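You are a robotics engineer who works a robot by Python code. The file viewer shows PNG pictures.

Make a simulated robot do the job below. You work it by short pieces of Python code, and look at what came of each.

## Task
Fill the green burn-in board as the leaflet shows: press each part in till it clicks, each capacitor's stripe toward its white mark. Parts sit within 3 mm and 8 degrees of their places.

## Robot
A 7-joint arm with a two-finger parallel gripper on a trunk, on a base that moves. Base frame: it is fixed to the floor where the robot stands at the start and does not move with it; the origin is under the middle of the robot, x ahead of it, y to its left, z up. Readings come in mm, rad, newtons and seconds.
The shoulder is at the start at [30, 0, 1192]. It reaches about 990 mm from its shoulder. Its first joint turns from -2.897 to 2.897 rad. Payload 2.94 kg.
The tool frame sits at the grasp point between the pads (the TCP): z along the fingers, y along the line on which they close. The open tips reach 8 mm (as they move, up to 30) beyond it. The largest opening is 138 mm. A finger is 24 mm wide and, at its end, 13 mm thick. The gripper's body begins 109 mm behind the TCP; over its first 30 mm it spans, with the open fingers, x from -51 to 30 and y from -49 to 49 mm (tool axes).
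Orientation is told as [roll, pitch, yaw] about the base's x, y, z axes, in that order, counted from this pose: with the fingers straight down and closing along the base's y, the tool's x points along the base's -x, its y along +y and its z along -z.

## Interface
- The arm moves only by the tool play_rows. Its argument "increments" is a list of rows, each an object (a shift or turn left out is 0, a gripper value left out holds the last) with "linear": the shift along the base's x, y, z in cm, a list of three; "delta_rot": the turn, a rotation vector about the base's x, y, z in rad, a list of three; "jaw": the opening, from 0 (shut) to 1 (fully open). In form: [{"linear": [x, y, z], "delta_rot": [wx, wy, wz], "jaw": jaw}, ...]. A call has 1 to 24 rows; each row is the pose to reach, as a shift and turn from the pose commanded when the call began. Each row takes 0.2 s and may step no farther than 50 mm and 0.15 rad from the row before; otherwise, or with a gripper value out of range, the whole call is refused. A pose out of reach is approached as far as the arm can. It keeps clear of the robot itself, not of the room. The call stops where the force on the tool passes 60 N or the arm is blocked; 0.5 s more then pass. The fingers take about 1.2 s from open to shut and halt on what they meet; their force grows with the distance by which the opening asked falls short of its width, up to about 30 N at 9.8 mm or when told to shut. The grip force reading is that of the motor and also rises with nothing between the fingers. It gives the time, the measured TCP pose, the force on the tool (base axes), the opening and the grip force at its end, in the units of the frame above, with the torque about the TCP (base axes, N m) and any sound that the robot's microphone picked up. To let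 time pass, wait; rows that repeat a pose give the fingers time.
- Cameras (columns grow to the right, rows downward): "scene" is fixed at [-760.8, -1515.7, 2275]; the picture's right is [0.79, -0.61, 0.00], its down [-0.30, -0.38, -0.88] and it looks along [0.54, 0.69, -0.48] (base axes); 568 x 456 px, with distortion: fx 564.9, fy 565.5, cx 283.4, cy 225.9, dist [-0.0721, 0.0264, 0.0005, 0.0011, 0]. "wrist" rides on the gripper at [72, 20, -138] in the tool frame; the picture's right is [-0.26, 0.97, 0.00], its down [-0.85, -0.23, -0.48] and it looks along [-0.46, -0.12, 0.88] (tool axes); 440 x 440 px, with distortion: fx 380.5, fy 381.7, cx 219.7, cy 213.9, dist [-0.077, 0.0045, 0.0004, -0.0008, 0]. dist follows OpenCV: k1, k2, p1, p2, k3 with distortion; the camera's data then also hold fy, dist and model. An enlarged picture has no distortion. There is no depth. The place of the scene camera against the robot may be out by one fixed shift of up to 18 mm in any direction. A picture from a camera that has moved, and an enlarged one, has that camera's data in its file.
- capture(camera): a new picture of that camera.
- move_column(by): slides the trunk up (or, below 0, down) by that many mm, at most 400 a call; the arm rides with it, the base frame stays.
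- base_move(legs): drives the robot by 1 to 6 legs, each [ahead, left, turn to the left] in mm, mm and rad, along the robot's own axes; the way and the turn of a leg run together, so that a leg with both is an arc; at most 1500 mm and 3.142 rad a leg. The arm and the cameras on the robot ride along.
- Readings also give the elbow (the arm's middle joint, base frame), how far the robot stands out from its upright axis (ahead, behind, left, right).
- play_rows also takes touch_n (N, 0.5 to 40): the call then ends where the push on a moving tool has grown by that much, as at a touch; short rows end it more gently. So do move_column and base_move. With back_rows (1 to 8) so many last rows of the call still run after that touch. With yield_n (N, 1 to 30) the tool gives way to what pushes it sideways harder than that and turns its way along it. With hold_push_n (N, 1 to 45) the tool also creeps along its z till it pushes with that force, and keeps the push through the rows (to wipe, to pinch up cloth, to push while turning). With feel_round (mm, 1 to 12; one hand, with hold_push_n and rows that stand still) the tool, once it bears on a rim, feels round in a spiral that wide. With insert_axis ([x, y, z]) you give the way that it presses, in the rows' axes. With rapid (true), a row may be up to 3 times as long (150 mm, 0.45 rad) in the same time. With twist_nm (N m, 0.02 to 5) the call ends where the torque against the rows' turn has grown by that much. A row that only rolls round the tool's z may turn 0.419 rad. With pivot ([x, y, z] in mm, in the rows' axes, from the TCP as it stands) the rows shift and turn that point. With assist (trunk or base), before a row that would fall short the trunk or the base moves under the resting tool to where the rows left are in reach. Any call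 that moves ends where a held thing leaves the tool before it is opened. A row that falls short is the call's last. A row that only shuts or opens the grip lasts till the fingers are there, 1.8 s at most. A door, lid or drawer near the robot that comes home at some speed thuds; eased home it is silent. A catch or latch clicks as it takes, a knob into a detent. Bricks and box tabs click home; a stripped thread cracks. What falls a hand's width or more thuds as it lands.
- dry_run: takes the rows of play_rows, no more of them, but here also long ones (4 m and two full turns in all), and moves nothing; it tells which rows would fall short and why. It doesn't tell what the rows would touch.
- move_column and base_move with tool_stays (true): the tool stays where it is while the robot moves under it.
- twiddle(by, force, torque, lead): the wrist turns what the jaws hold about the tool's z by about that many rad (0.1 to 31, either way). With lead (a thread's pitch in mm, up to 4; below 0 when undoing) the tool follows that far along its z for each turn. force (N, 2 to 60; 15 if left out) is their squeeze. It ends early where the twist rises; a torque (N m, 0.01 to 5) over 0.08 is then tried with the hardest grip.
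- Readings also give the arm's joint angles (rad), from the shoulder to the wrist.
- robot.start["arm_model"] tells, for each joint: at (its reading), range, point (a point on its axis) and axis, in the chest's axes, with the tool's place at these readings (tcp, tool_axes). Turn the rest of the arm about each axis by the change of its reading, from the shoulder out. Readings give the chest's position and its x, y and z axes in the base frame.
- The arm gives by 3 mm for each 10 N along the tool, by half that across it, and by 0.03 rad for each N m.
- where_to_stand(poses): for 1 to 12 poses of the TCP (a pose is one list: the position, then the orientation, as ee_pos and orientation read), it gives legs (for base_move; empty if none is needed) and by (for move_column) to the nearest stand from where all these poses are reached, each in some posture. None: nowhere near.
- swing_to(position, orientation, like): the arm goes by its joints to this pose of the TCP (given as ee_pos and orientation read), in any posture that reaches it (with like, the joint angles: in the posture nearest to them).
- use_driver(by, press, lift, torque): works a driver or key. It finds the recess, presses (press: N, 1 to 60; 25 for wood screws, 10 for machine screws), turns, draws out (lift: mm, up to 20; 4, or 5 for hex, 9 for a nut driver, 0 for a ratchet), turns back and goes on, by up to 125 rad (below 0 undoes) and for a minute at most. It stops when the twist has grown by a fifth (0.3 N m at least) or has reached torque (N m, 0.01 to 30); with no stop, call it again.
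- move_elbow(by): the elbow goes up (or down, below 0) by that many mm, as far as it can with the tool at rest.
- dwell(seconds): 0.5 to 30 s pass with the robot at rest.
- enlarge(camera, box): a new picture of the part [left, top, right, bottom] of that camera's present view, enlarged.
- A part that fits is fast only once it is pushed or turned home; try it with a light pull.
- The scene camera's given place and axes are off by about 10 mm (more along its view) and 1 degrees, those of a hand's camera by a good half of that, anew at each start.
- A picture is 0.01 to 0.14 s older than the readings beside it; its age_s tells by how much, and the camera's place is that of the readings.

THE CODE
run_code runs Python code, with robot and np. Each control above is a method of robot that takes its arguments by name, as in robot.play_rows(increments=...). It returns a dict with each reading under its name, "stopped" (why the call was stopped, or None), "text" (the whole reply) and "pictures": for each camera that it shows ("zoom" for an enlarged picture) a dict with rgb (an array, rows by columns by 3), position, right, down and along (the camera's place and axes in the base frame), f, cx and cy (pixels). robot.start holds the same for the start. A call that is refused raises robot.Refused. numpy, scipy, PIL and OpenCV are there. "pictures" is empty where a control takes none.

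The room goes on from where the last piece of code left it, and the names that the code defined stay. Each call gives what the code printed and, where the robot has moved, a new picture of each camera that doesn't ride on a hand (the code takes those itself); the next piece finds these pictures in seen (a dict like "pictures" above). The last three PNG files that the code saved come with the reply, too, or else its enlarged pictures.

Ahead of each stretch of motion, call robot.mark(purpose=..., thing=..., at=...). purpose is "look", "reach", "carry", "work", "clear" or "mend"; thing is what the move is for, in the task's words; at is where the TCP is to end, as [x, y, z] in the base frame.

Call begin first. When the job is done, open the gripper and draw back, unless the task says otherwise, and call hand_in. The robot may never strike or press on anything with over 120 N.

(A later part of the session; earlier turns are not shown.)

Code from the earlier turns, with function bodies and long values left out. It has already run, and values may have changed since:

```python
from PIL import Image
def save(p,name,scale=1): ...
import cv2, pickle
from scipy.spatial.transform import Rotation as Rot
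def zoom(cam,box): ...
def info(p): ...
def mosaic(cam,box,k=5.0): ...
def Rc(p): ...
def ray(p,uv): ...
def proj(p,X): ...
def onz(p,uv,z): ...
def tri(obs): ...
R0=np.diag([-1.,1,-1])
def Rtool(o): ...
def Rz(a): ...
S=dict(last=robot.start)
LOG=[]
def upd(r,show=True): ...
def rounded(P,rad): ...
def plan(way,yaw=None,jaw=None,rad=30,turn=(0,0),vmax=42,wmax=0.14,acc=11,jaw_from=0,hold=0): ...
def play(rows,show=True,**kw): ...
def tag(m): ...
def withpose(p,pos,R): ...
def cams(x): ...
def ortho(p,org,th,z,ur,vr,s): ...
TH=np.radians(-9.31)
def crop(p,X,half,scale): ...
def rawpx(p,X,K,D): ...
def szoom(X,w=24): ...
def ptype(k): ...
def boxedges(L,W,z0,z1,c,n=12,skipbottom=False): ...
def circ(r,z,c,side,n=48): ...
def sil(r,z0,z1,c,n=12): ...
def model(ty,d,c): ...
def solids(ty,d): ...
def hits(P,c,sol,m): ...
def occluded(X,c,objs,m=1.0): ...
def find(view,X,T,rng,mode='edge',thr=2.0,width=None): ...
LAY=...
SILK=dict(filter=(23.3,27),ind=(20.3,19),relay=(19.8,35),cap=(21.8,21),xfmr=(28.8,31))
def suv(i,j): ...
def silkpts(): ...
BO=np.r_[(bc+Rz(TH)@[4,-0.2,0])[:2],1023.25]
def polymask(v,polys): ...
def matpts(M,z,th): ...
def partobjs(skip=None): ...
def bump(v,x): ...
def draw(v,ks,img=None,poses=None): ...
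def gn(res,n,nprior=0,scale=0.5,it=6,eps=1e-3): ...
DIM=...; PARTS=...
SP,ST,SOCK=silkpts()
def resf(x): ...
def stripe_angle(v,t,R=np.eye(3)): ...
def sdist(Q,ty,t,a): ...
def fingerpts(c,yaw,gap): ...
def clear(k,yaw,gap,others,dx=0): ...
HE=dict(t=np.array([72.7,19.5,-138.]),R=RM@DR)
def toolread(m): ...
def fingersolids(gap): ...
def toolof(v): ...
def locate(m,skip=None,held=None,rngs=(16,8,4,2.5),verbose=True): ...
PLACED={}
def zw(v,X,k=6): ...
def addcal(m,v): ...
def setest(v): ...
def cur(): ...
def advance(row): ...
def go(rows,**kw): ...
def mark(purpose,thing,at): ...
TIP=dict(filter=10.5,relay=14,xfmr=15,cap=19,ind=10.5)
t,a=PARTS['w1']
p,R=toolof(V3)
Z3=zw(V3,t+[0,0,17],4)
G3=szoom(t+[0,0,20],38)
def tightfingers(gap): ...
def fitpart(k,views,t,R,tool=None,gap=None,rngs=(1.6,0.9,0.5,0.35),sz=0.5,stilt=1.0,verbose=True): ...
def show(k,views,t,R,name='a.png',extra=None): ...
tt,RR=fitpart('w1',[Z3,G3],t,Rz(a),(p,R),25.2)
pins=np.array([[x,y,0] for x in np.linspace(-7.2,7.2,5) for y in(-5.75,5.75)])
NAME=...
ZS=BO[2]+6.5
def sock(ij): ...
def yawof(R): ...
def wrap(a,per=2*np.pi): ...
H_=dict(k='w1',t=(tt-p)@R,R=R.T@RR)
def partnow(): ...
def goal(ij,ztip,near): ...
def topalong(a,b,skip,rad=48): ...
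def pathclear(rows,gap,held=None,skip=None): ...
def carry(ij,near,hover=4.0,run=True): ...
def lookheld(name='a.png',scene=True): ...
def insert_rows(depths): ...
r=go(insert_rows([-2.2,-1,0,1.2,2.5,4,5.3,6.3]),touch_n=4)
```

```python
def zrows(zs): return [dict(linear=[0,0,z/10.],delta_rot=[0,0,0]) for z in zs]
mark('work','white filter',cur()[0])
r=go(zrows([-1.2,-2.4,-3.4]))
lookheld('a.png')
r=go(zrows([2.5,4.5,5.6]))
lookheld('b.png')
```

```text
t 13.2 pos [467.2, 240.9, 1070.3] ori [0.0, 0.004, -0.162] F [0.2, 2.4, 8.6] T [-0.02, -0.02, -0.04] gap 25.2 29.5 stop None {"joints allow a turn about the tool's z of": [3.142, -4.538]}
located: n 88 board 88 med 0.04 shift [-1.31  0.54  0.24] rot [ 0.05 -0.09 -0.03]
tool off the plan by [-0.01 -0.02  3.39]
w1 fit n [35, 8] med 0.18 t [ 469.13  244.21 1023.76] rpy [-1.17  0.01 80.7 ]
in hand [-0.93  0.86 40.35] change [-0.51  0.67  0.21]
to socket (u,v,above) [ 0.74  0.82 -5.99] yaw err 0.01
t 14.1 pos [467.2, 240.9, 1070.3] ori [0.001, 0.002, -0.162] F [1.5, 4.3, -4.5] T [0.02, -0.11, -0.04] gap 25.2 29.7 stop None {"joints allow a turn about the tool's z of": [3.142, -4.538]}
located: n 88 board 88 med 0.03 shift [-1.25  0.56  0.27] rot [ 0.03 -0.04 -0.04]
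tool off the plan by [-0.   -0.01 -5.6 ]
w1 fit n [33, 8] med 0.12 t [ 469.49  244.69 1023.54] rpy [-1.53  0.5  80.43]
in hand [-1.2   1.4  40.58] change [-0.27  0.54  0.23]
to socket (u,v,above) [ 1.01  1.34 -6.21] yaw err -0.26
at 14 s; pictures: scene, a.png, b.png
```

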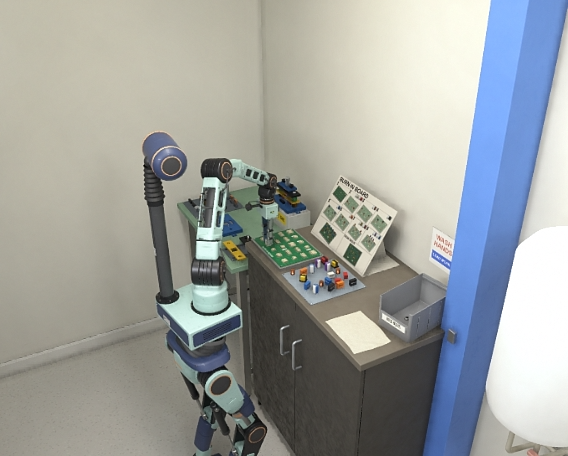

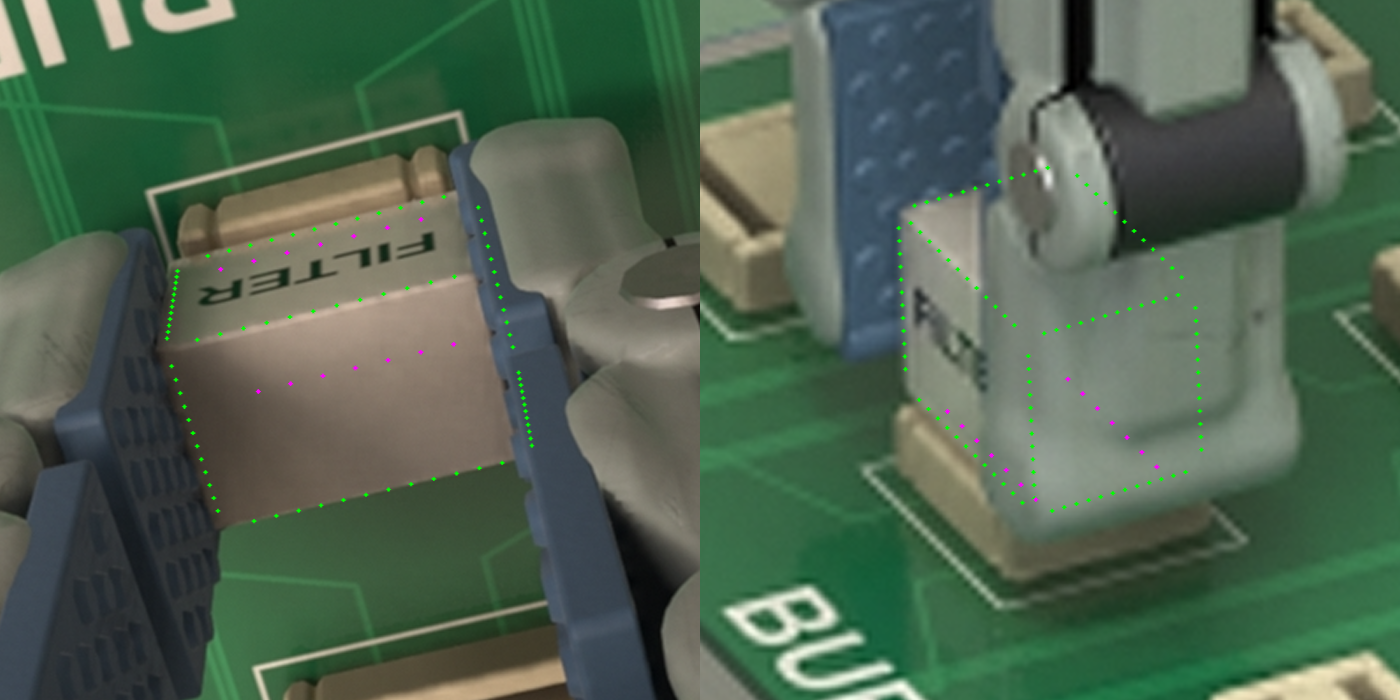

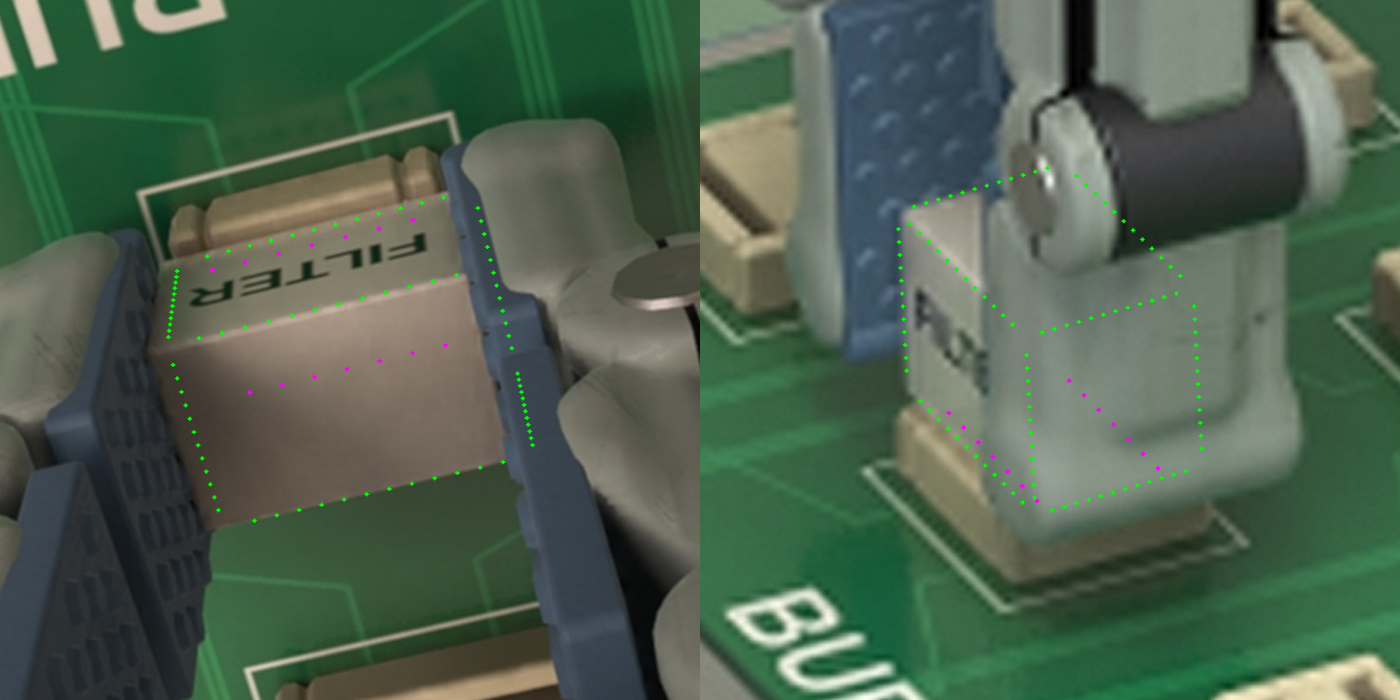

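```python
S['est']=(cur()[0]+[-0.22,-0.28,1.58],cur()[1])
SEAT=5.8; ERR=[]
def width(k,mode):
    ty=ptype(k); d=DIM[ty]; return 2*d[0] if ty in('cap','ind') else d[1] if mode=='wide' else d[0]
def placed():
    k=H_['k']; s=sock(H_['ij']); s[2]=ZS-SEAT; PARTS[k]=[s,TH+np.pi/2 if ptype(k)!='cap' or H_['ij'] in((3,1),(3,2)) else TH-np.pi/2]; PLACED[k]=H_['ij']
N_={}
def reach(k,mode,near,extra=8,dx=0,dy=0,run=True,open_by=6):
    """let go of the seated part and go to just above the next one"""
    old=H_['k']; placed(); t,a=PARTS[k]; ty=ptype(k); near=np.radians(near)
    yaw=near if mode=='free' else near+wrap(a+(0 if mode=='wide' else np.pi/2)-near,np.pi)
    G=t+Rz(yaw)@[dx,dy-0.2,TIP[ty]+30]; gap=width(k,mode)+extra
    p0,o0=cur(); nearz=max(q[0][2]+DIM[ptype(o)][-1] for o,q in PARTS.items() if o==k or sdist(fingerpts(G,yaw,gap),ptype(o),*q).min()<5)
    pre=np.r_[G[:2],nearz+30+6]; z=max(topalong(p0,G,None)+30+20,pre[2]+10)
    g0=S['last']['finger_gap']+open_by; up=PARTS[old][0][2]+DIM[ptype(old)][-1]+30-p0[2]
    rows=plan([[p0[0],p0[1],z],[G[0],G[1],z],pre],yaw,jaw=gap+0.6,jaw_from=z-p0[2]-14,rad=[(18,35),(35,22)],turn=(z-p0[2]-16,8),acc=10)
    c=pathclear(rows,max(gap,g0),skip=old); c2=pathclear(rows,min(gap,g0) if False else g0); print('reach rows',len(rows),'turn %.0f'%np.degrees(yaw-o0[2]),'clear',c,c2,'grip clear',min((round(float(sdist(fingerpts(G,yaw,gap),ptype(o),*q).min()),1),o) for o,q in PARTS.items() if o!=k))
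    assert c[0]>1.0
    if not run: return
    N_.update(k=k,G=G,yaw=yaw,gap=gap,dy=dy)
    n=next(i for i,r in enumerate(rows) if r['linear'][2]*10>up)
    mark('clear',NAME[old],p0)
    go([dict(linear=[0,0,0],delta_rot=[0,0,0],jaw=g0/138.)],show=False)
    mark('reach',NAME[k],G)
    r=go(rows); assert not r['stopped']
    m=tag(mosaic('wrist',[0,0,440,400],3)); v=locate(m); pe=cur()[0]; setest(v); print('tool off the plan by',cur()[0]-pe); ERR.append((p0,o0[2],pe,yaw,cur()[0]-pe))
    if v['nfit']>80: addcal(m,v)
    N_['v']=v; Image.fromarray(draw(v,[k])).resize((836,760),Image.LANCZOS).save('c.png')
def fitheld(views,p,R,gap,t,Rp,sz=0.15,verbose=True):
    """pose of the held part: centred between the pads; x, z and pitch come from the pictures"""
    k=H_['k']; ty=ptype(k); d=DIM[ty]; rnd=ty in('cap','ind'); t0=(t-p)@R; t0[1]=0.2; t=p+R@t0; Rp0=Rp.copy()
    objs=partobjs(k)+[(BO,Rz(TH),SOCK)]; fo=[(p,R,tightfingers(gap))]
    for rg in (1.2,0.7,0.4,0.3):
        ob=[]
        for v in views:
            c=v['position']; pm=v['f']/np.linalg.norm(c-t); P,T,vis=model(ty,d,(c-t)@Rp); X=P@Rp.T+t
            m,n,ok=find(v,X,T@Rp.T,max(2,rg*pm),thr=1.5); ok&=vis&~occluded(X,c,objs,0.35)&~occluded(X,c,fo,0.8)&~occluded(X,c,[(t,Rp,solids(ty,d))],-0.2)
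            ob.append((v,P[ok],m[ok],n[ok],1.0 if pm<6 else 5/pm))
        def pose(x): return t+x[:3],Rot.from_rotvec(np.radians(x[3:])).as_matrix()@Rp
        def res(x):
            tt,RR=pose(x); e=np.degrees(Rot.from_matrix(RR@Rp0.T).as_rotvec())@R
            return np.concatenate([((proj(v,P@RR.T+tt)-m)*n).sum(1)*w for v,P,m,n,w in ob if len(P)]+[((tt-p)@R-t0)*[0.5,12,1/sz],e*[6,1.5,30 if rnd else 1.0]])
        x,r,H=gn(res,6,6,max(0.5,rg),it=3); t,Rp=pose(x)
    if verbose: print(k,'fit n',[len(o[1]) for o in ob],'med %.2f'%np.median(np.abs(r[:-6])),'t',t,'rpy',Rot.from_matrix(Rp).as_euler('xyz',degrees=True),'in hand',(t-p)@R,'change',(t-p)@R-t0)
    return t,Rp
def grasp():
    k,G,yaw=N_['k'],N_['G'],N_['yaw']; p0,o0=cur(); drop=p0[2]-G[2]
    rows=plan([G+[0,0,drop-6],G],yaw,rad=3,turn=(0,drop-7),vmax=16,acc=6)
    if N_['dy']: rows.append(dict(rows[-1],linear=[float(x) for x in (G-Rz(yaw)@[0,N_['dy'],0]-p0)/10],jaw=0.0))
    rows.append(dict(rows[-1],jaw=0.0))
    mark('reach',NAME[k],G); r=go(rows); assert not r['stopped']
    m=tag(mosaic('wrist',[0,0,440,400],3)); v=locate(m,skip=k,held=True); pe=cur()
    if v['nfit']>80: addcal(m,v); setest(v); print('tool off the plan by',cur()[0]-pe[0])
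    else: R=Rtool(pe[1]); v=withpose(v,pe[0]+R@HE['t'],R@HE['R'])
    p,R=toolof(v); t,a=PARTS[k]; H_.clear(); H_['k']=k
    vs=[zw(v,t+[0,0,15],3.5),szoom(t+[0,0,12],38)]
    t2,R2=fitheld(vs,p,R,m['gap'],t,Rz(a)); H_.update(t=(t2-p)@R,R=R.T@R2,views=vs,v=v)
    show(k,vs,t2,R2,'a.png')
def lookheld(name='b.png'):
    k=H_['k']; m=tag(mosaic('wrist',[0,0,440,400],3)); v=locate(m,skip=k,held=True); pe=cur()[0]
    if v['nfit']>80: addcal(m,v)
    setest(v); p,R=toolof(v); print('tool off the plan by',p-pe); H_['err']=p-pe
    t,Rp=partnow(); vs=[zw(v,t+[0,0,15],3.5),szoom(t+[0,0,12],38)]
    t2,R2=fitheld(vs,p,R,m['gap'],t,Rp)
    H_.update(t=(t2-p)@R,R=R.T@R2,views=vs,v=v)
    s=sock(H_['ij']); print('to socket (u,v,above)',(t2-s)@Rz(TH)-[0,0,6.5],'yaw err %.2f'%np.degrees(wrap(yawof(R2)-TH-np.pi/2,np.pi)))
    a,b=SILK[ptype(k)]; ex=np.array([[x*(a-11.6)/2,y*(b-9.7)/2,6.3] for x in(-1,1) for y in np.linspace(-1,1,7)])@Rz(TH).T+s
    show(k,vs,t2,R2,name,ex)
def bring(ij,near):
    assert LAY[ij[0]][ij[1]]==ptype(H_['k']) and ij not in PLACED.values()
    p0,o0=cur(); r=carry(ij,np.radians(near)); assert not r['stopped']; pe,oe=cur(); lookheld(); ERR.append((p0,o0[2],pe,oe[2],H_['err']))
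reach('w2','wide',-15)
```

```text
reach rows 15 turn -6 clear (9.6, 'w2') (2.3, 'w1') grip clear (14.9, 'r1')
t 18.8 pos [523.9, -112.6, 1073.8] ori [-0.002, 0.001, -0.26] F [-0.2, -0.5, -0.2] T [0.05, 0.05, 0.0] gap 24.7 0.1 stop None {"joints allow a turn about the tool's z of": [3.665, -3.142]}
located: n 936 board 0 med 0.34 shift [-0.55  0.41  0.99] rot [ 0.03  0.03 -0.06]
tool off the plan by [ 0.48 -1.23 -0.61]
at 19 s; pictures: scene, c.png
```

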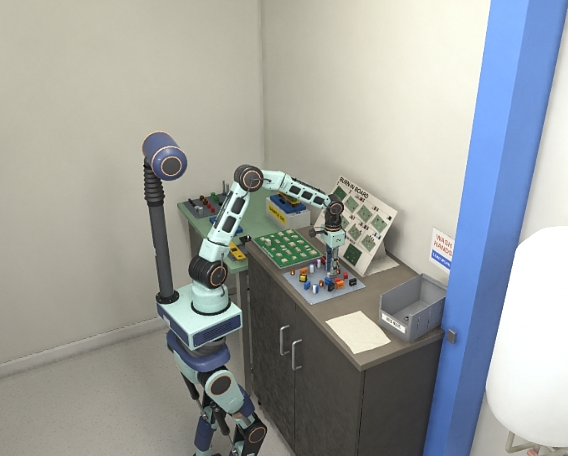

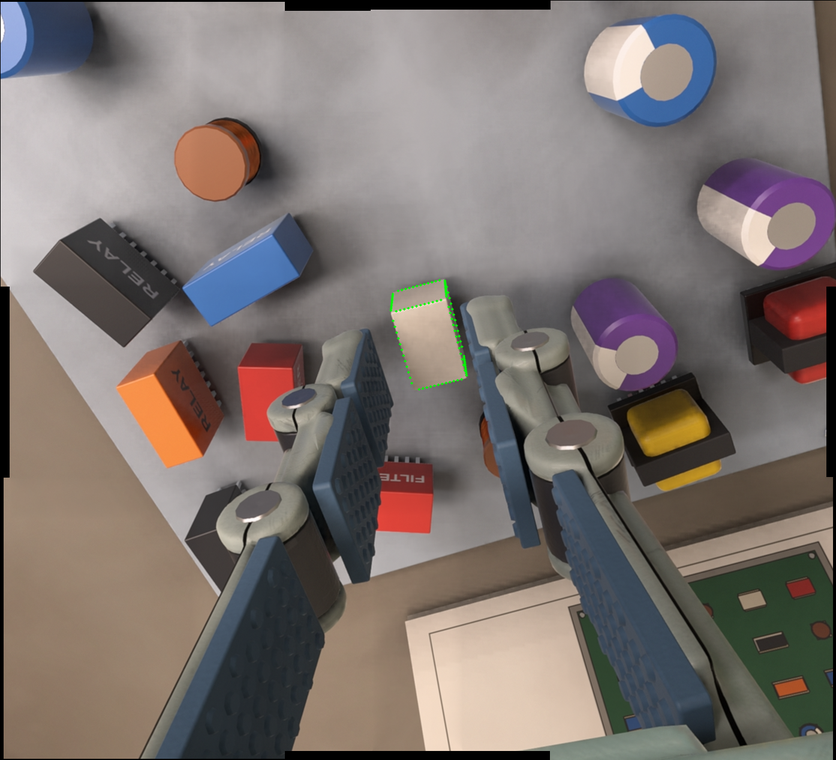

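```python
grasp()
assert abs(S['last']['finger_gap']-16)<2
bring((0,3),80)
```

```text
t 20.6 pos [523.5, -111.8, 1055.4] ori [0.001, -0.002, -0.261] F [0.6, 0.1, 0.1] T [-0.01, 0.0, 0.0] gap 16.0 29.9 stop None {"joints allow a turn about the tool's z of": [3.665, -3.84]}
located: n 799 board 0 med 0.38 shift [0.26 1.15 0.93] rot [ 0.05  0.04 -0.04]
tool off the plan by [-0.2   0.91  0.26]
w2 fit n [31, 13] med 0.17 t [ 526.8  -107.91 1008.98] rpy [ -0.    -0.14 -14.62] in hand [-0.29  0.2  40.79] change [ 0.04 -0.    0.03]
carry rows 17 turn 95 clear (19.2, 'b2')
t 24.5 pos [448.0, 138.6, 1079.3] ori [-0.001, 0.003, 1.398] F [-0.6, -0.7, -0.8] T [0.02, -0.01, 0.06] gap 16.0 29.8 stop None {"joints allow a turn about the tool's z of": [5.061, -1.92]}
located: n 135 board 135 med 0.08 shift [-0.62  0.75  1.12] rot [ 0.    0.04 -0.05]
tool off the plan by [-1.42  0.81 -0.12]
w2 fit n [31, 26] med 0.27 t [ 450.06  141.6  1033.67] rpy [-0.16  0.04 80.6 ] in hand [-0.32  0.2  40.74] change [-0.03  0.   -0.04]
to socket (u,v,above) [-1.48  0.48  3.92] yaw err -0.09
at 24 s; pictures: scene, a.png, b.png
```

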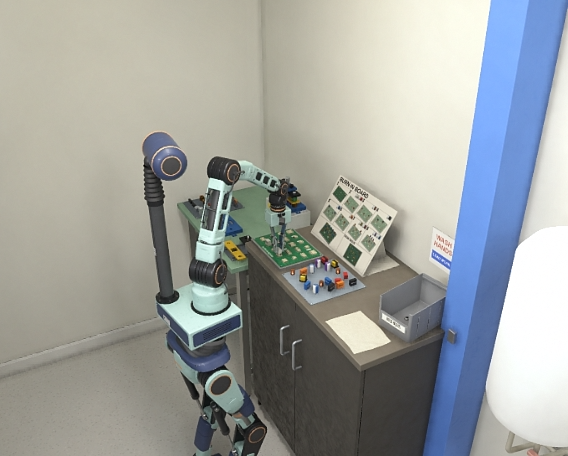

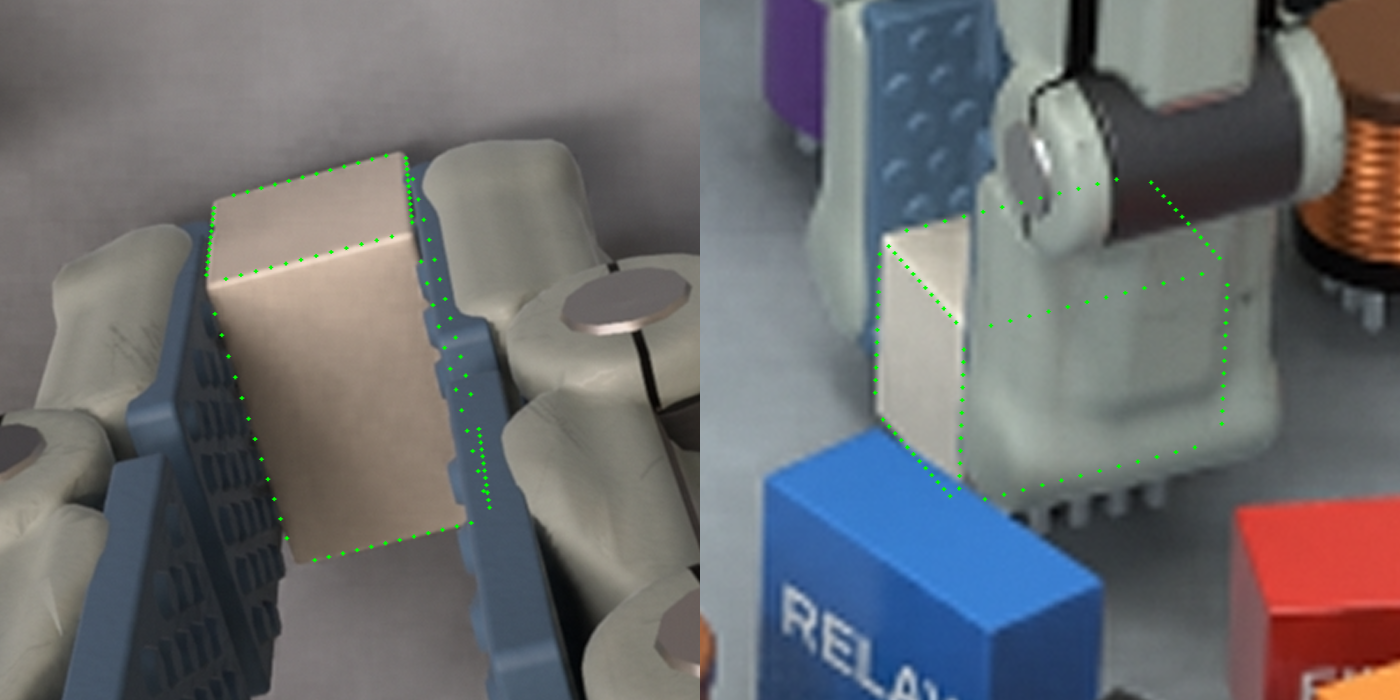

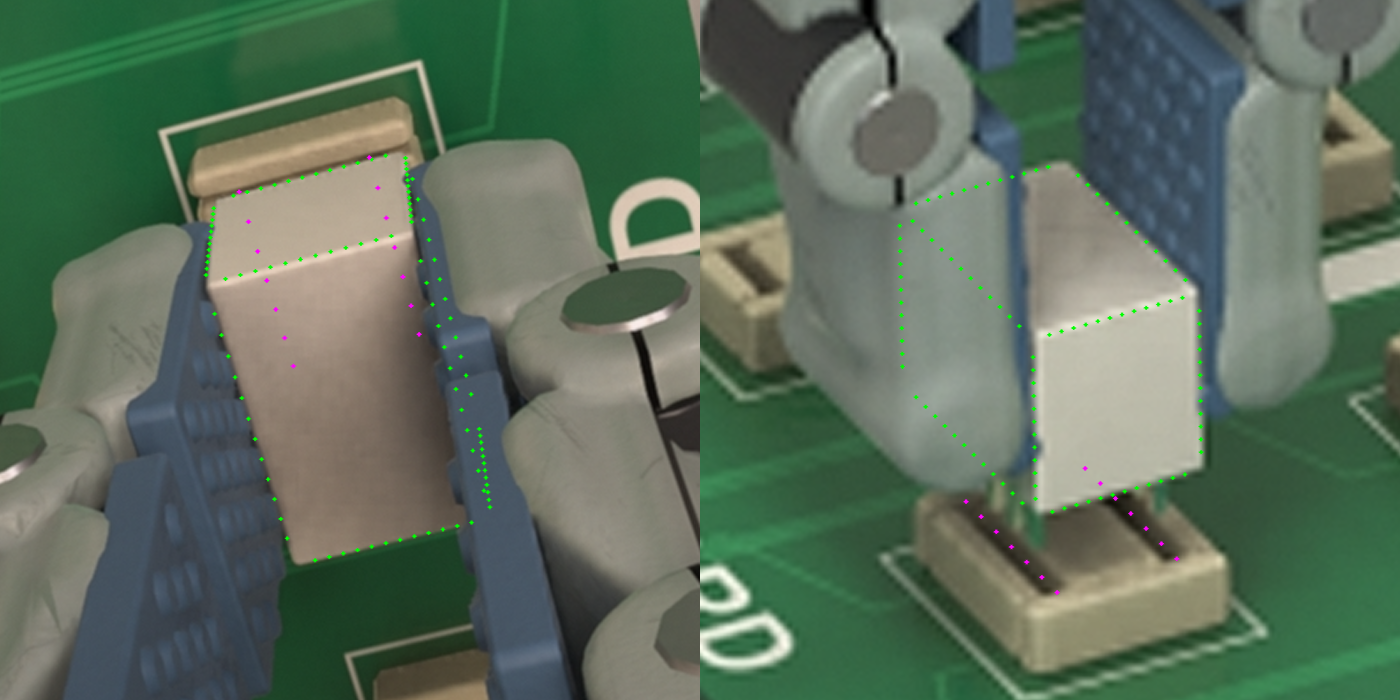

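```python
import inspect
YC=0.33
_fitheld=fitheld
def fitheld(views,p,R,gap,t,Rp,**kw): return _fitheld(views,p+R@[0,YC-0.2,0],R,gap,t,Rp,**kw)
H_['t'][1]=YC
def relocate():
    m=tag(mosaic('wrist',[0,0,440,400],3)); v=locate(m,skip=H_['k'],held=True,verbose=False); p,R=toolof(v)
    t=p+R@H_['t']; d=(t-sock(H_['ij']))@Rz(TH)-[0,0,6.5]; print('part to socket (u,v,above)',d,'n',v['nfit']); H_['v']=v
    return v,d
def press(over=2.2,pull=1.8):
    k=H_['k']; mark('work',NAME[k],goal(H_['ij'],ZS-SEAT,cur()[1][2])[0]); z0=S['last']['ee_pos'][2]; h=partnow()[0][2]-ZS
    r=go(insert_rows([-2.4,-1.1,0.2,2.2,4.4,6.4,SEAT+over]),touch_n=12)
    sunk=z0-r['ee_pos'][2]-h; heard=r.get('heard'); print('sunk %.1f'%sunk,'heard',heard)
    if r['stopped'] or not heard:
        v,d=relocate(); t=toolof(v)[0]+toolof(v)[1]@H_['t']; show(k,[zw(v,t+[0,0,15],3.5),szoom(t+[0,0,12],38)],t,toolof(v)[1]@H_['R'],'b.png'); return False
    r=go(zrows([over*0.9,over+pull]))
    v,d=relocate()
    return d[2]<-5.2 and r['ft_force'][2]<-2
ok=press(); print(ok)
if ok: reach('r2','wide',57)
```

```text
t 26.6 pos [450.0, 137.6, 1071.4] ori [0.004, 0.002, 1.408] F [-1.6, 1.6, -0.6] T [0.1, 0.11, 0.02] gap 16.0 29.8 stop stopped in row 7: the force on the tool changed by as much as was asked; the commanded pose now lies on the row's line, as far along as the tool got {"joints allow a turn about the tool's z of": [5.061, -2.094], 'heard': 'snap', 'stopped in row 7': "the force on the tool changed by as much as was asked; the commanded pose now lies on the row's line, as far along as the tool got"}
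sunk 4.0 heard snap
part to socket (u,v,above) [-0.32  0.13 -5.52] n 134
False
at 27 s; pictures: scene, b.png
```

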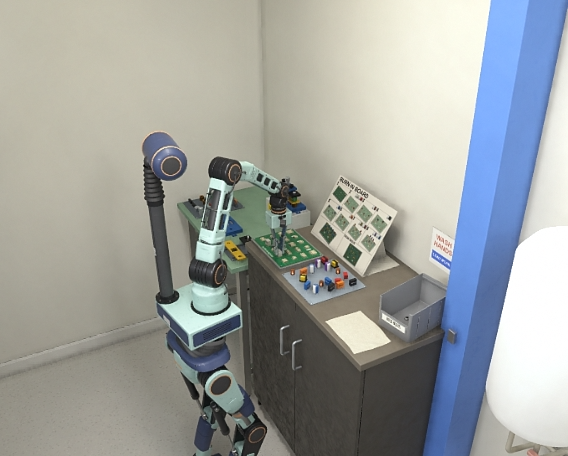

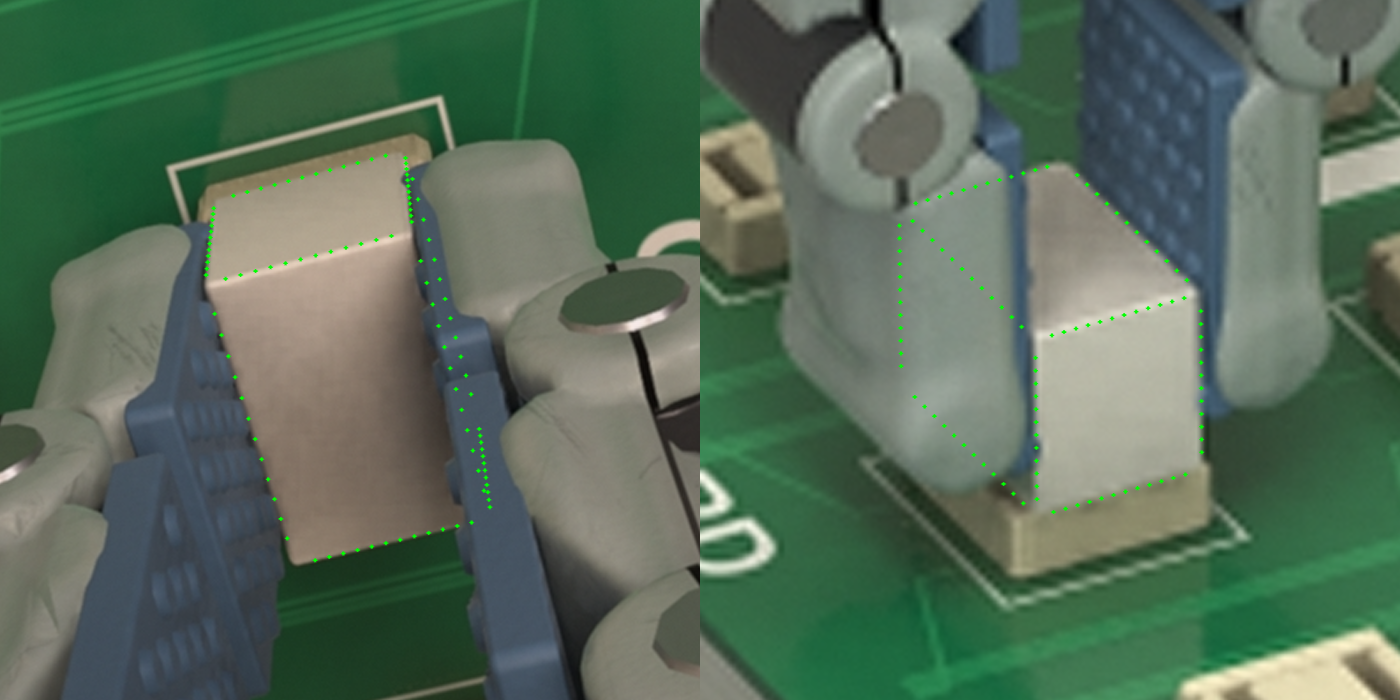

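```python
def pulltest(pull=1.8):
    fz=S['last']['ft_force'][2]; up=max(0,fz)*0.38+pull
    r=go(zrows([up*0.55,up])); v,d=relocate(); setest(v); F=np.array(r['ft_force'])
    S['est']=(cur()[0]-F*[0.1,0.1,0.35],cur()[1])
    return bool(d[2]<-5.0 and F[2]<-2)
def press(over=2.2):
    k=H_['k']; mark('work',NAME[k],goal(H_['ij'],ZS-SEAT,cur()[1][2])[0])
    r=go(insert_rows([-2.4,-1.1,0.2,2.2,4.4,6.4,SEAT+over]),touch_n=14); heard=r.get('heard')
    v,d=relocate(); p,R=toolof(v)
    if not heard or d[2]>-5.0:
        setest(v); t=p+R@H_['t']; show(k,[zw(v,t+[0,0,15],3.5),szoom(t+[0,0,12],38)],t,R@H_['R'],'b.png'); return False
    return pulltest()
def upd(r,show=True):
    S['last']=r; LOG.append({k:v for k,v in r.items() if k!='pictures'})
    if show or r.get('heard'): print('t',r['t'],'pos',r['ee_pos'],'ori',r['orientation'],'F',r['ft_force'],'gap',r['finger_gap'],r['grasp_force'],'j7',r['joint angles'][6],'stop',r['stopped'],'heard',r.get('heard'))
    return r
ok=pulltest(); print(ok)
if ok: reach('r2','wide',57)
```

```text
t 27.2 pos [450.1, 137.6, 1071.4] ori [0.004, 0.0, 1.41] F [-2.8, 1.7, -5.0] gap 16.0 29.8 j7 -1.15 stop None heard None
part to socket (u,v,above) [-0.29  0.14 -5.51] n 134
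True
reach rows 14 turn -24 clear (7.1, 'r2') (2.2, 'w2') grip clear (14.7, 'ind2')
t 31.4 pos [571.4, -151.4, 1073.3] ori [0.002, 0.004, 0.993] F [-0.3, -0.7, -0.7] gap 24.7 0.1 j7 -1.412 stop None heard None
located: n 531 board 0 med 0.45 shift [0.25 1.36 0.49] rot [ 0.17  0.13 -0.03]
tool off the plan by [ 3.37 -0.14 -0.99]
at 31 s; pictures: scene, c.png
```

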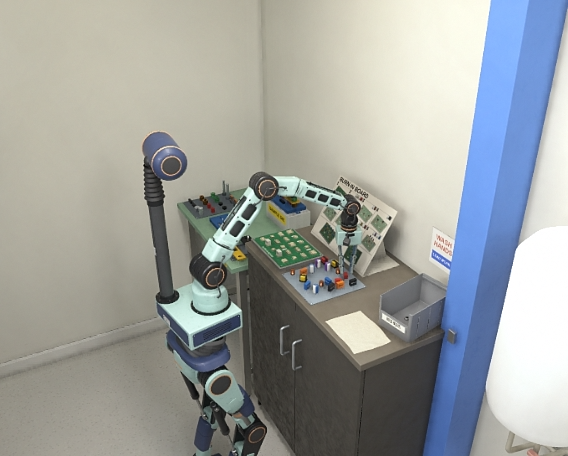

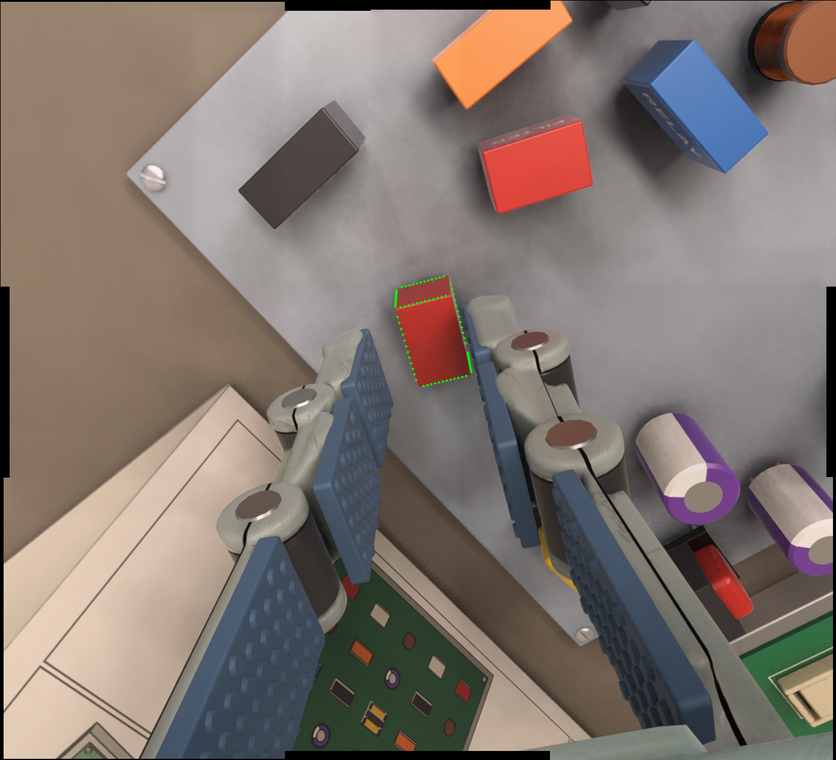

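```python
S['D']=np.array([0.94,0.29,0.]); DL=[]
_setest=setest
def setest(v):
    pe=cur()[0]; _setest(v); S['D']=S['D']+cur()[0]-pe; DL.append((S['last']['t'],cur()[0],cur()[1][2],S['D'].copy())); print('  D',S['D'][:2])
def pulltest(pull=1.8):
    fz=S['last']['ft_force'][2]; up=max(0,fz)*0.38+pull
    r=go(zrows([up*0.55,up])); v,d=relocate(); F=np.array(r['ft_force'])
    p,o=cur(); p[2]=toolof(v)[0][2]-F[2]*0.35; S['est']=(p,o)
    return bool(d[2]<-5.0 and F[2]<-2)
def go(rows,**kw):
    e0=np.array(S['last']['ee_pos']); r=play(rows,**kw)
    if r['stopped']: advance(dict(linear=rows[-1]['linear'][:2]+[(r['ee_pos'][2]-e0[2])/10],delta_rot=rows[-1].get('delta_rot',[0,0,0])))
    else: advance(rows[-1])
    return r
grasp()
assert abs(S['last']['finger_gap']-16)<2
bring((0,0),80)
```

```text
t 33.1 pos [566.5, -150.6, 1057.4] ori [-0.007, -0.006, 0.984] F [-0.2, -0.4, -0.8] gap 16.1 29.9 j7 -1.415 stop None heard None
located: n 384 board 0 med 0.44 shift [ 0.77  0.89 -0.41] rot [ 0.18  0.14 -0.  ]
  D [-0.32  0.44]
tool off the plan by [-1.26  0.15 -0.01]
r2 fit n [31, 31] med 0.37 t [ 570.22 -146.9  1009.07] rpy [ 0.   -0.13 56.57] in hand [-0.23  0.2  40.42] change [ 0.02 -0.   -0.08]
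carry rows 18 turn 24 clear (15.3, 'ind2')
t 37.0 pos [474.2, 290.3, 1080.2] ori [-0.008, 0.003, 1.404] F [0.5, 0.7, -0.3] gap 16.1 30.0 j7 -0.867 stop None heard None
located: n 113 board 113 med 0.08 shift [-1.75  1.46  0.75] rot [ 0.    0.08 -0.1 ]
  D [-1.75 -0.57]
tool off the plan by [-1.44 -1.01  0.85]
r2 fit n [31, 25] med 0.36 t [ 475.49  293.71 1034.59] rpy [-0.12  0.43 80.47] in hand [-0.25  0.2  40.43] change [-0.02  0.    0.01]
to socket (u,v,above) [-0.99 -1.3   4.84] yaw err -0.22
at 37 s; pictures: scene, a.png, b.png
```

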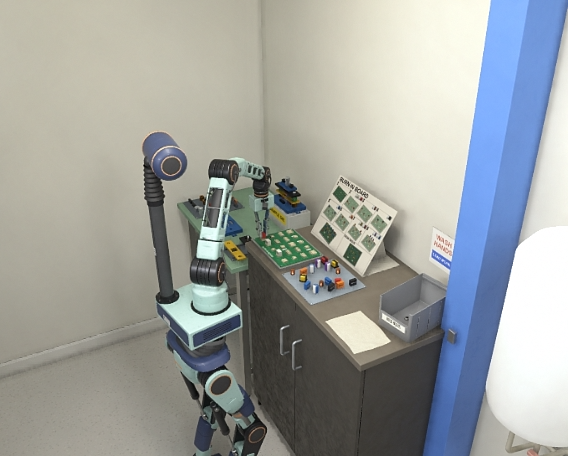

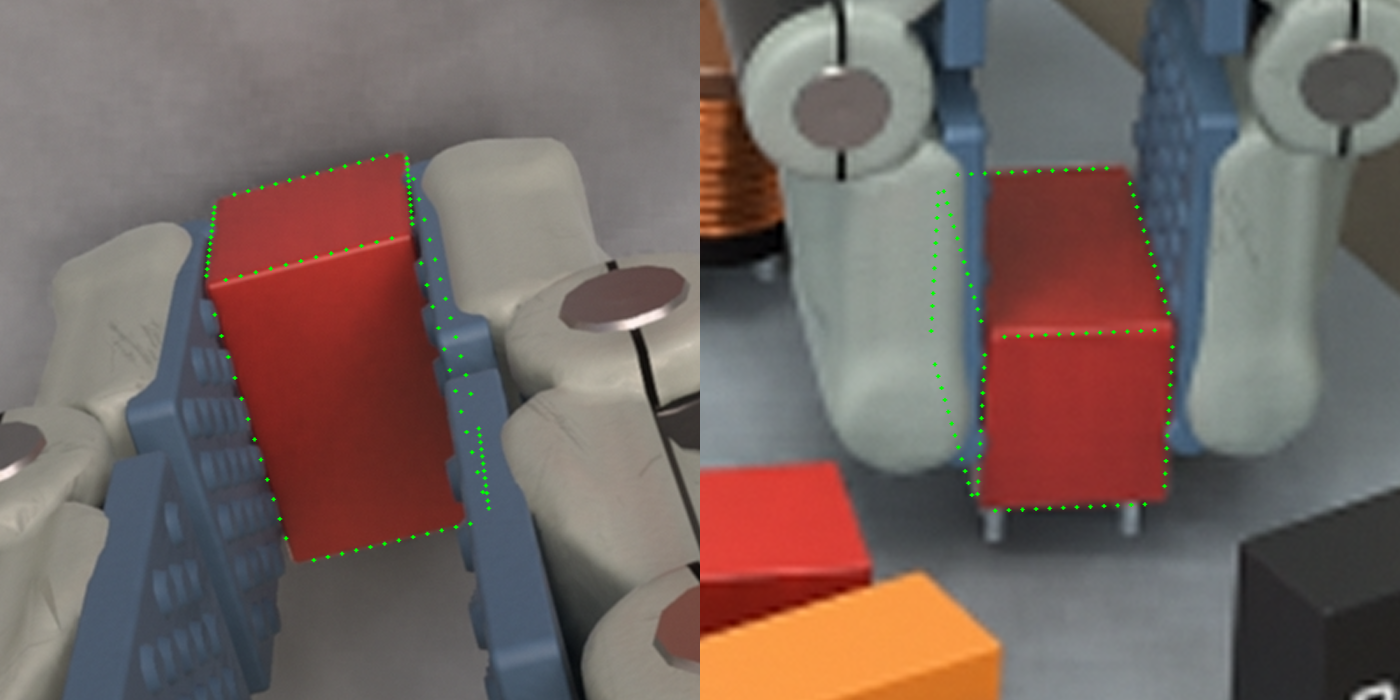

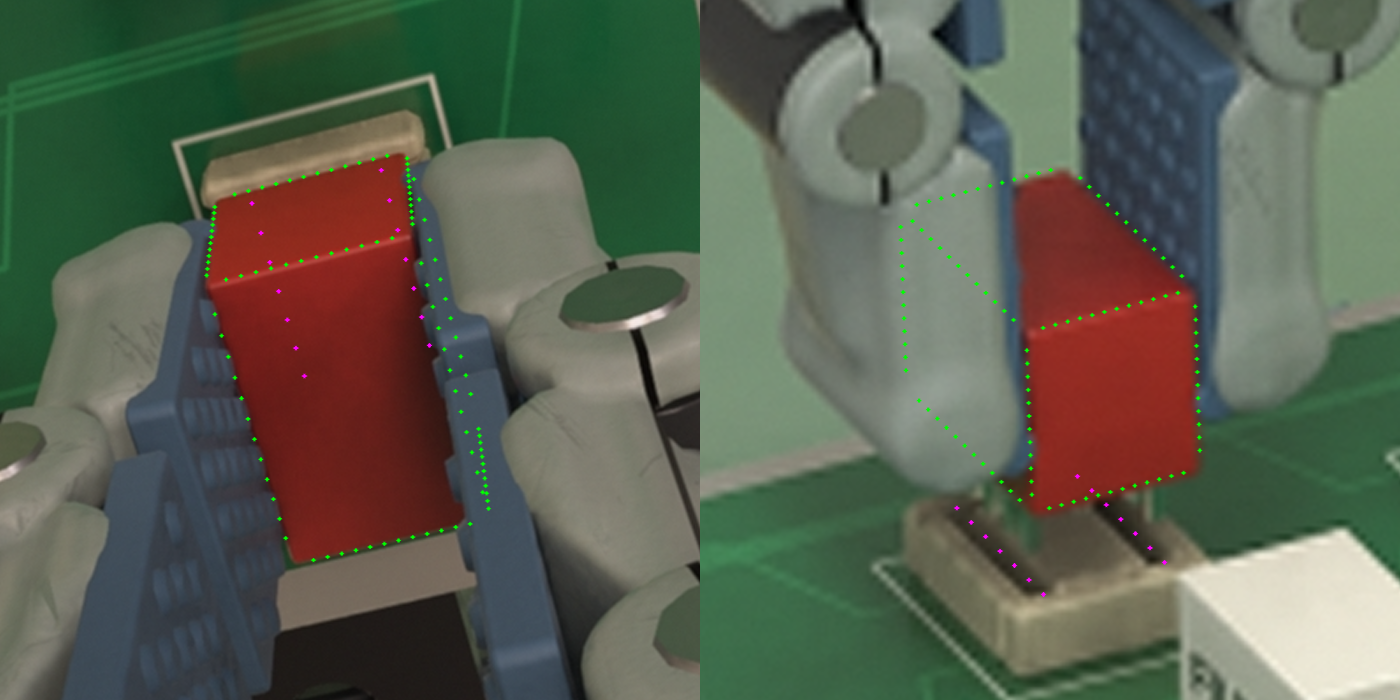

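```python
def relax(a=0.6):
    p,o=cur(); mean=np.array([np.interp(p[1],[-120,200],[-0.5,-1.2]),-0.1]); d=np.r_[-a*(S['D'][:2]-mean),0]
    S['est']=(p+d,o); S['D']=S['D']+d
relax(); ok=press(); print(ok)
def bestgrip(k,mode,extra,dxs=np.arange(-8,8.1,1),dys=(-1.5,-1,-0.5,0,0.5,1,1.5),near=0):
    t,a=PARTS[k]; near=np.radians(near); yaw=near if mode=='free' else near+wrap(a+(0 if mode=='wide' else np.pi/2)-near,np.pi); out=[]
    for dx in dxs:
        b=max((min((round(float(sdist(fingerpts(t+Rz(yaw)@[dx,dy,0],yaw,width(k,mode)+extra),ptype(o),*q).min()),1),o) for o,q in PARTS.items() if o!=H_['k']),dy) for dy in dys); out.append((float(dx),b))
    print(k,mode,'yaw %.0f'%np.degrees(yaw),extra,out)
bestgrip('r1','ends',5,near=60); bestgrip('r1','wide',5,near=-30)
```

```text
t 38.7 pos [475.9, 290.8, 1071.4] ori [-0.002, 0.001, 1.412] F [0.0, -1.0, 7.0] gap 16.1 29.5 j7 -0.881 stop None heard snap
part to socket (u,v,above) [-0.16 -0.13 -5.07] n 105
t 39.3 pos [476.0, 290.9, 1071.4] ori [0.001, 0.004, 1.411] F [0.2, 0.7, -4.3] gap 16.1 30.1 j7 -0.88 stop None heard None
part to socket (u,v,above) [-0.17 -0.13 -5.03] n 105
True
r1 ends yaw 59 5 [(-8.0, ((0.9, 'b2'), -1.5)), (-7.0, ((1.0, 'b2'), -1.5)), (-6.0, ((0.9, 'b2'), -1.5)), (-5.0, ((1.0, 'b2'), -1.5)), (-4.0, ((0.9, 'b2'), -1.5)), (-3.0, ((1.0, 'b2'), -1.5)), (-2.0, ((0.9, 'b2'), -1.5)), (-1.0, ((1.0, 'b2'), -1.5)), (0.0, ((0.9, 'b2'), -1.5)), (1.0, ((1.0, 'b2'), -1.5)), (2.0, ((1.1, 'b2'), -1)), (3.0, ((1.5, 'r1'), -1)), (4.0, ((1.7, 'b2'), -0.5)), (5.0, ((2.0, 'r1'), -0.5)), (6.0, ((2.2, 'b2'), 0)), (7.0, ((2.5, 'r1'), 0)), (8.0, ((2.5, 'r1'), 0))]
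r1 wide yaw -31 5 [(-8.0, ((0.8, 'or2'), 1.5)), (-7.0, ((0.4, 'or2'), 1.5)), (-6.0, ((0.1, 'or2'), 1.5)), (-5.0, ((-0.3, 'or2'), 1.5)), (-4.0, ((-0.6, 'or2'), 1.5)), (-3.0, ((-1.0, 'or2'), 1.5)), (-2.0, ((-1.3, 'or2'), 1.5)), (-1.0, ((-1.7, 'or2'), 1.5)), (0.0, ((-2.0, 'or2'), 1.5)), (1.0, ((-1.8, 'or2'), 1.5)), (2.0, ((-2.0, 'or2'), 1.5)), (3.0, ((-1.8, 'or2'), 1.5)), (4.0, ((-2.0, 'or2'), 1.5)), (5.0, ((-1.8, 'or2'), 1.5)), (6.0, ((-2.0, 'or2'), 1.5)), (7.0, ((-1.8, 'or2'), 1.5)), (8.0, ((-2.0, 'or2'), 1.5))]
at 39 s; pictures: scene, 408_zoom.png, 409_zoom.png, 410_zoom.png
```

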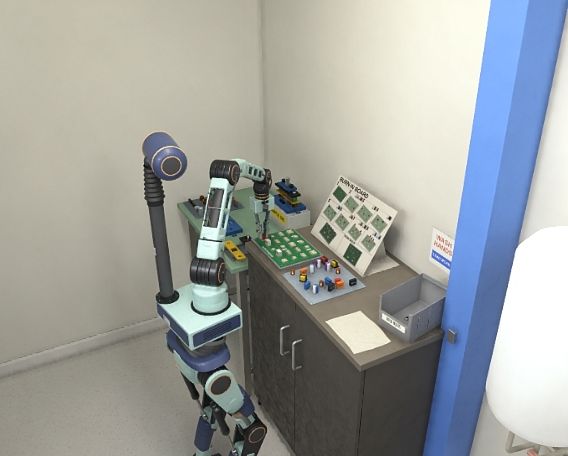

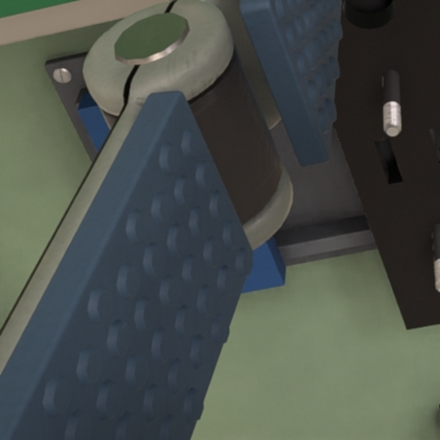

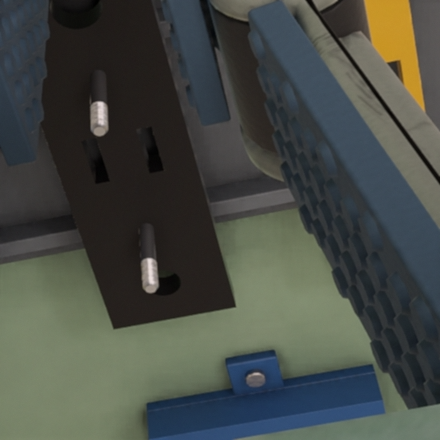

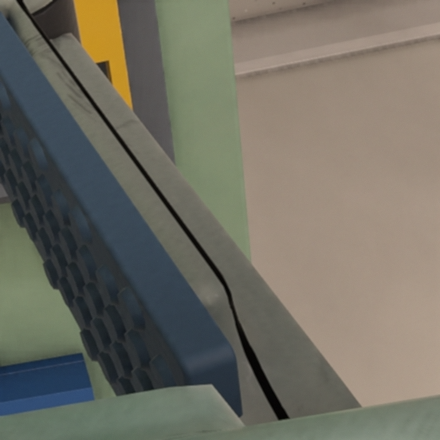

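```python
def check(ks):
    for k in ks:
        t,a=PARTS[k]; g=szoom(t+[0,0,12],38); p,o=cur()
        t2,R2=fitpart(k,[g],t,Rz(a),(p,Rtool(o)),S['last']['finger_gap'],sz=5,stilt=0.1,verbose=False)
        d=g['position']-t2; e=t2-t; s=-(e[:2]@d[:2])/(d[:2]@d[:2]); print(k,'off its place by',e+s*d)
placed(); check(['w1','w2','r2'])
reach('r1','ends',60,extra=5,dx=6)
```

```text
w1 off its place by [-0.01  0.   -0.02]
w2 off its place by [-0.13  0.1   0.32]
r2 off its place by [-0.09  0.06  0.2 ]
reach rows 17 turn -21 clear (6.5, 'b2') (2.6, 'r2') grip clear (2.4, 'b2')
t 44.0 pos [520.5, -157.9, 1082.7] ori [0.007, 0.003, 1.045] F [-0.3, 0.4, -0.5] gap 30.3 0.1 j7 -1.499 stop None heard None
located: n 815 board 0 med 0.40 shift [-0.38  1.07 -0.2 ] rot [ 0.15 -0.04  0.02]
  D [-0.87 -0.62]
tool off the plan by [ 0.55 -0.33  0.1 ]
at 44 s; pictures: scene, c.png
```

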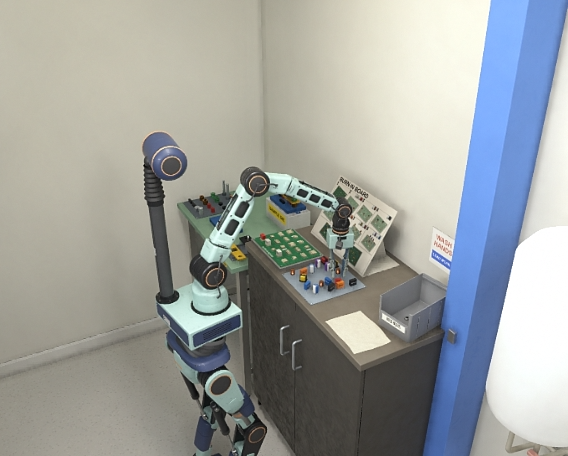

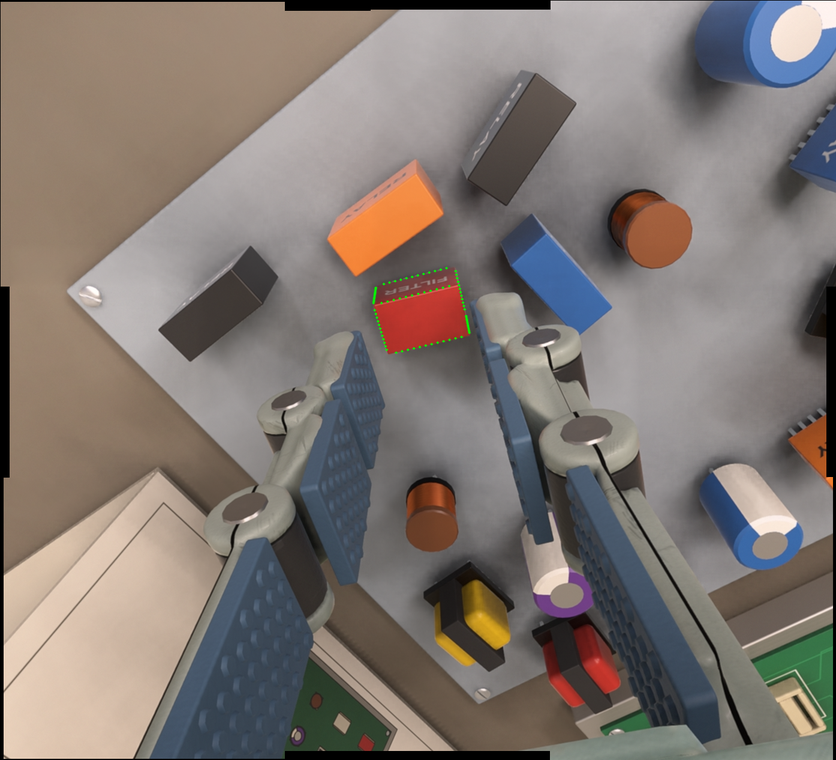

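```python
relax(); grasp()
assert abs(S['last']['finger_gap']-25)<2
bring((0,4),-9)
```

```text
t 45.9 pos [520.1, -156.6, 1055.9] ori [-0.008, 0.002, 1.032] F [-0.4, 0.6, 1.4] gap 25.1 29.9 j7 -1.489 stop None heard None
located: n 575 board 0 med 0.43 shift [-0.57  1.21  0.25] rot [ 0.    0.02 -0.08]
  D [-0.02  0.28]
tool off the plan by [0.63 0.58 0.09]
r1 fit n [48, 37] med 0.29 t [ 519.59 -159.78 1008.94] rpy [  0.09  -0.02 -30.89] in hand [ 6.75  0.23 40.66] change [-0.01  0.03  0.06]
carry rows 15 turn -68 clear (5.1, 'b2')
t 49.3 pos [446.2, 85.1, 1080.4] ori [-0.001, 0.007, -0.156] F [-0.3, -0.4, 0.3] gap 25.1 29.4 j7 0.225 stop None heard None
located: n 313 board 88 med 0.16 shift [-0.15 -0.07  0.72] rot [ 0.08  0.04 -0.14]
  D [-1.38 -1.4 ]
tool off the plan by [-1.36 -1.67  0.49]
r1 fit n [60, 49] med 0.30 t [ 441.41   87.77 1034.09] rpy [ -0.33   0.6  -98.51] in hand [ 6.69  0.06 40.87] change [-0.06 -0.14  0.21]
to socket (u,v,above) [-1.3  -2.04  4.34] yaw err 0.80
at 49 s; pictures: scene, a.png, b.png
```

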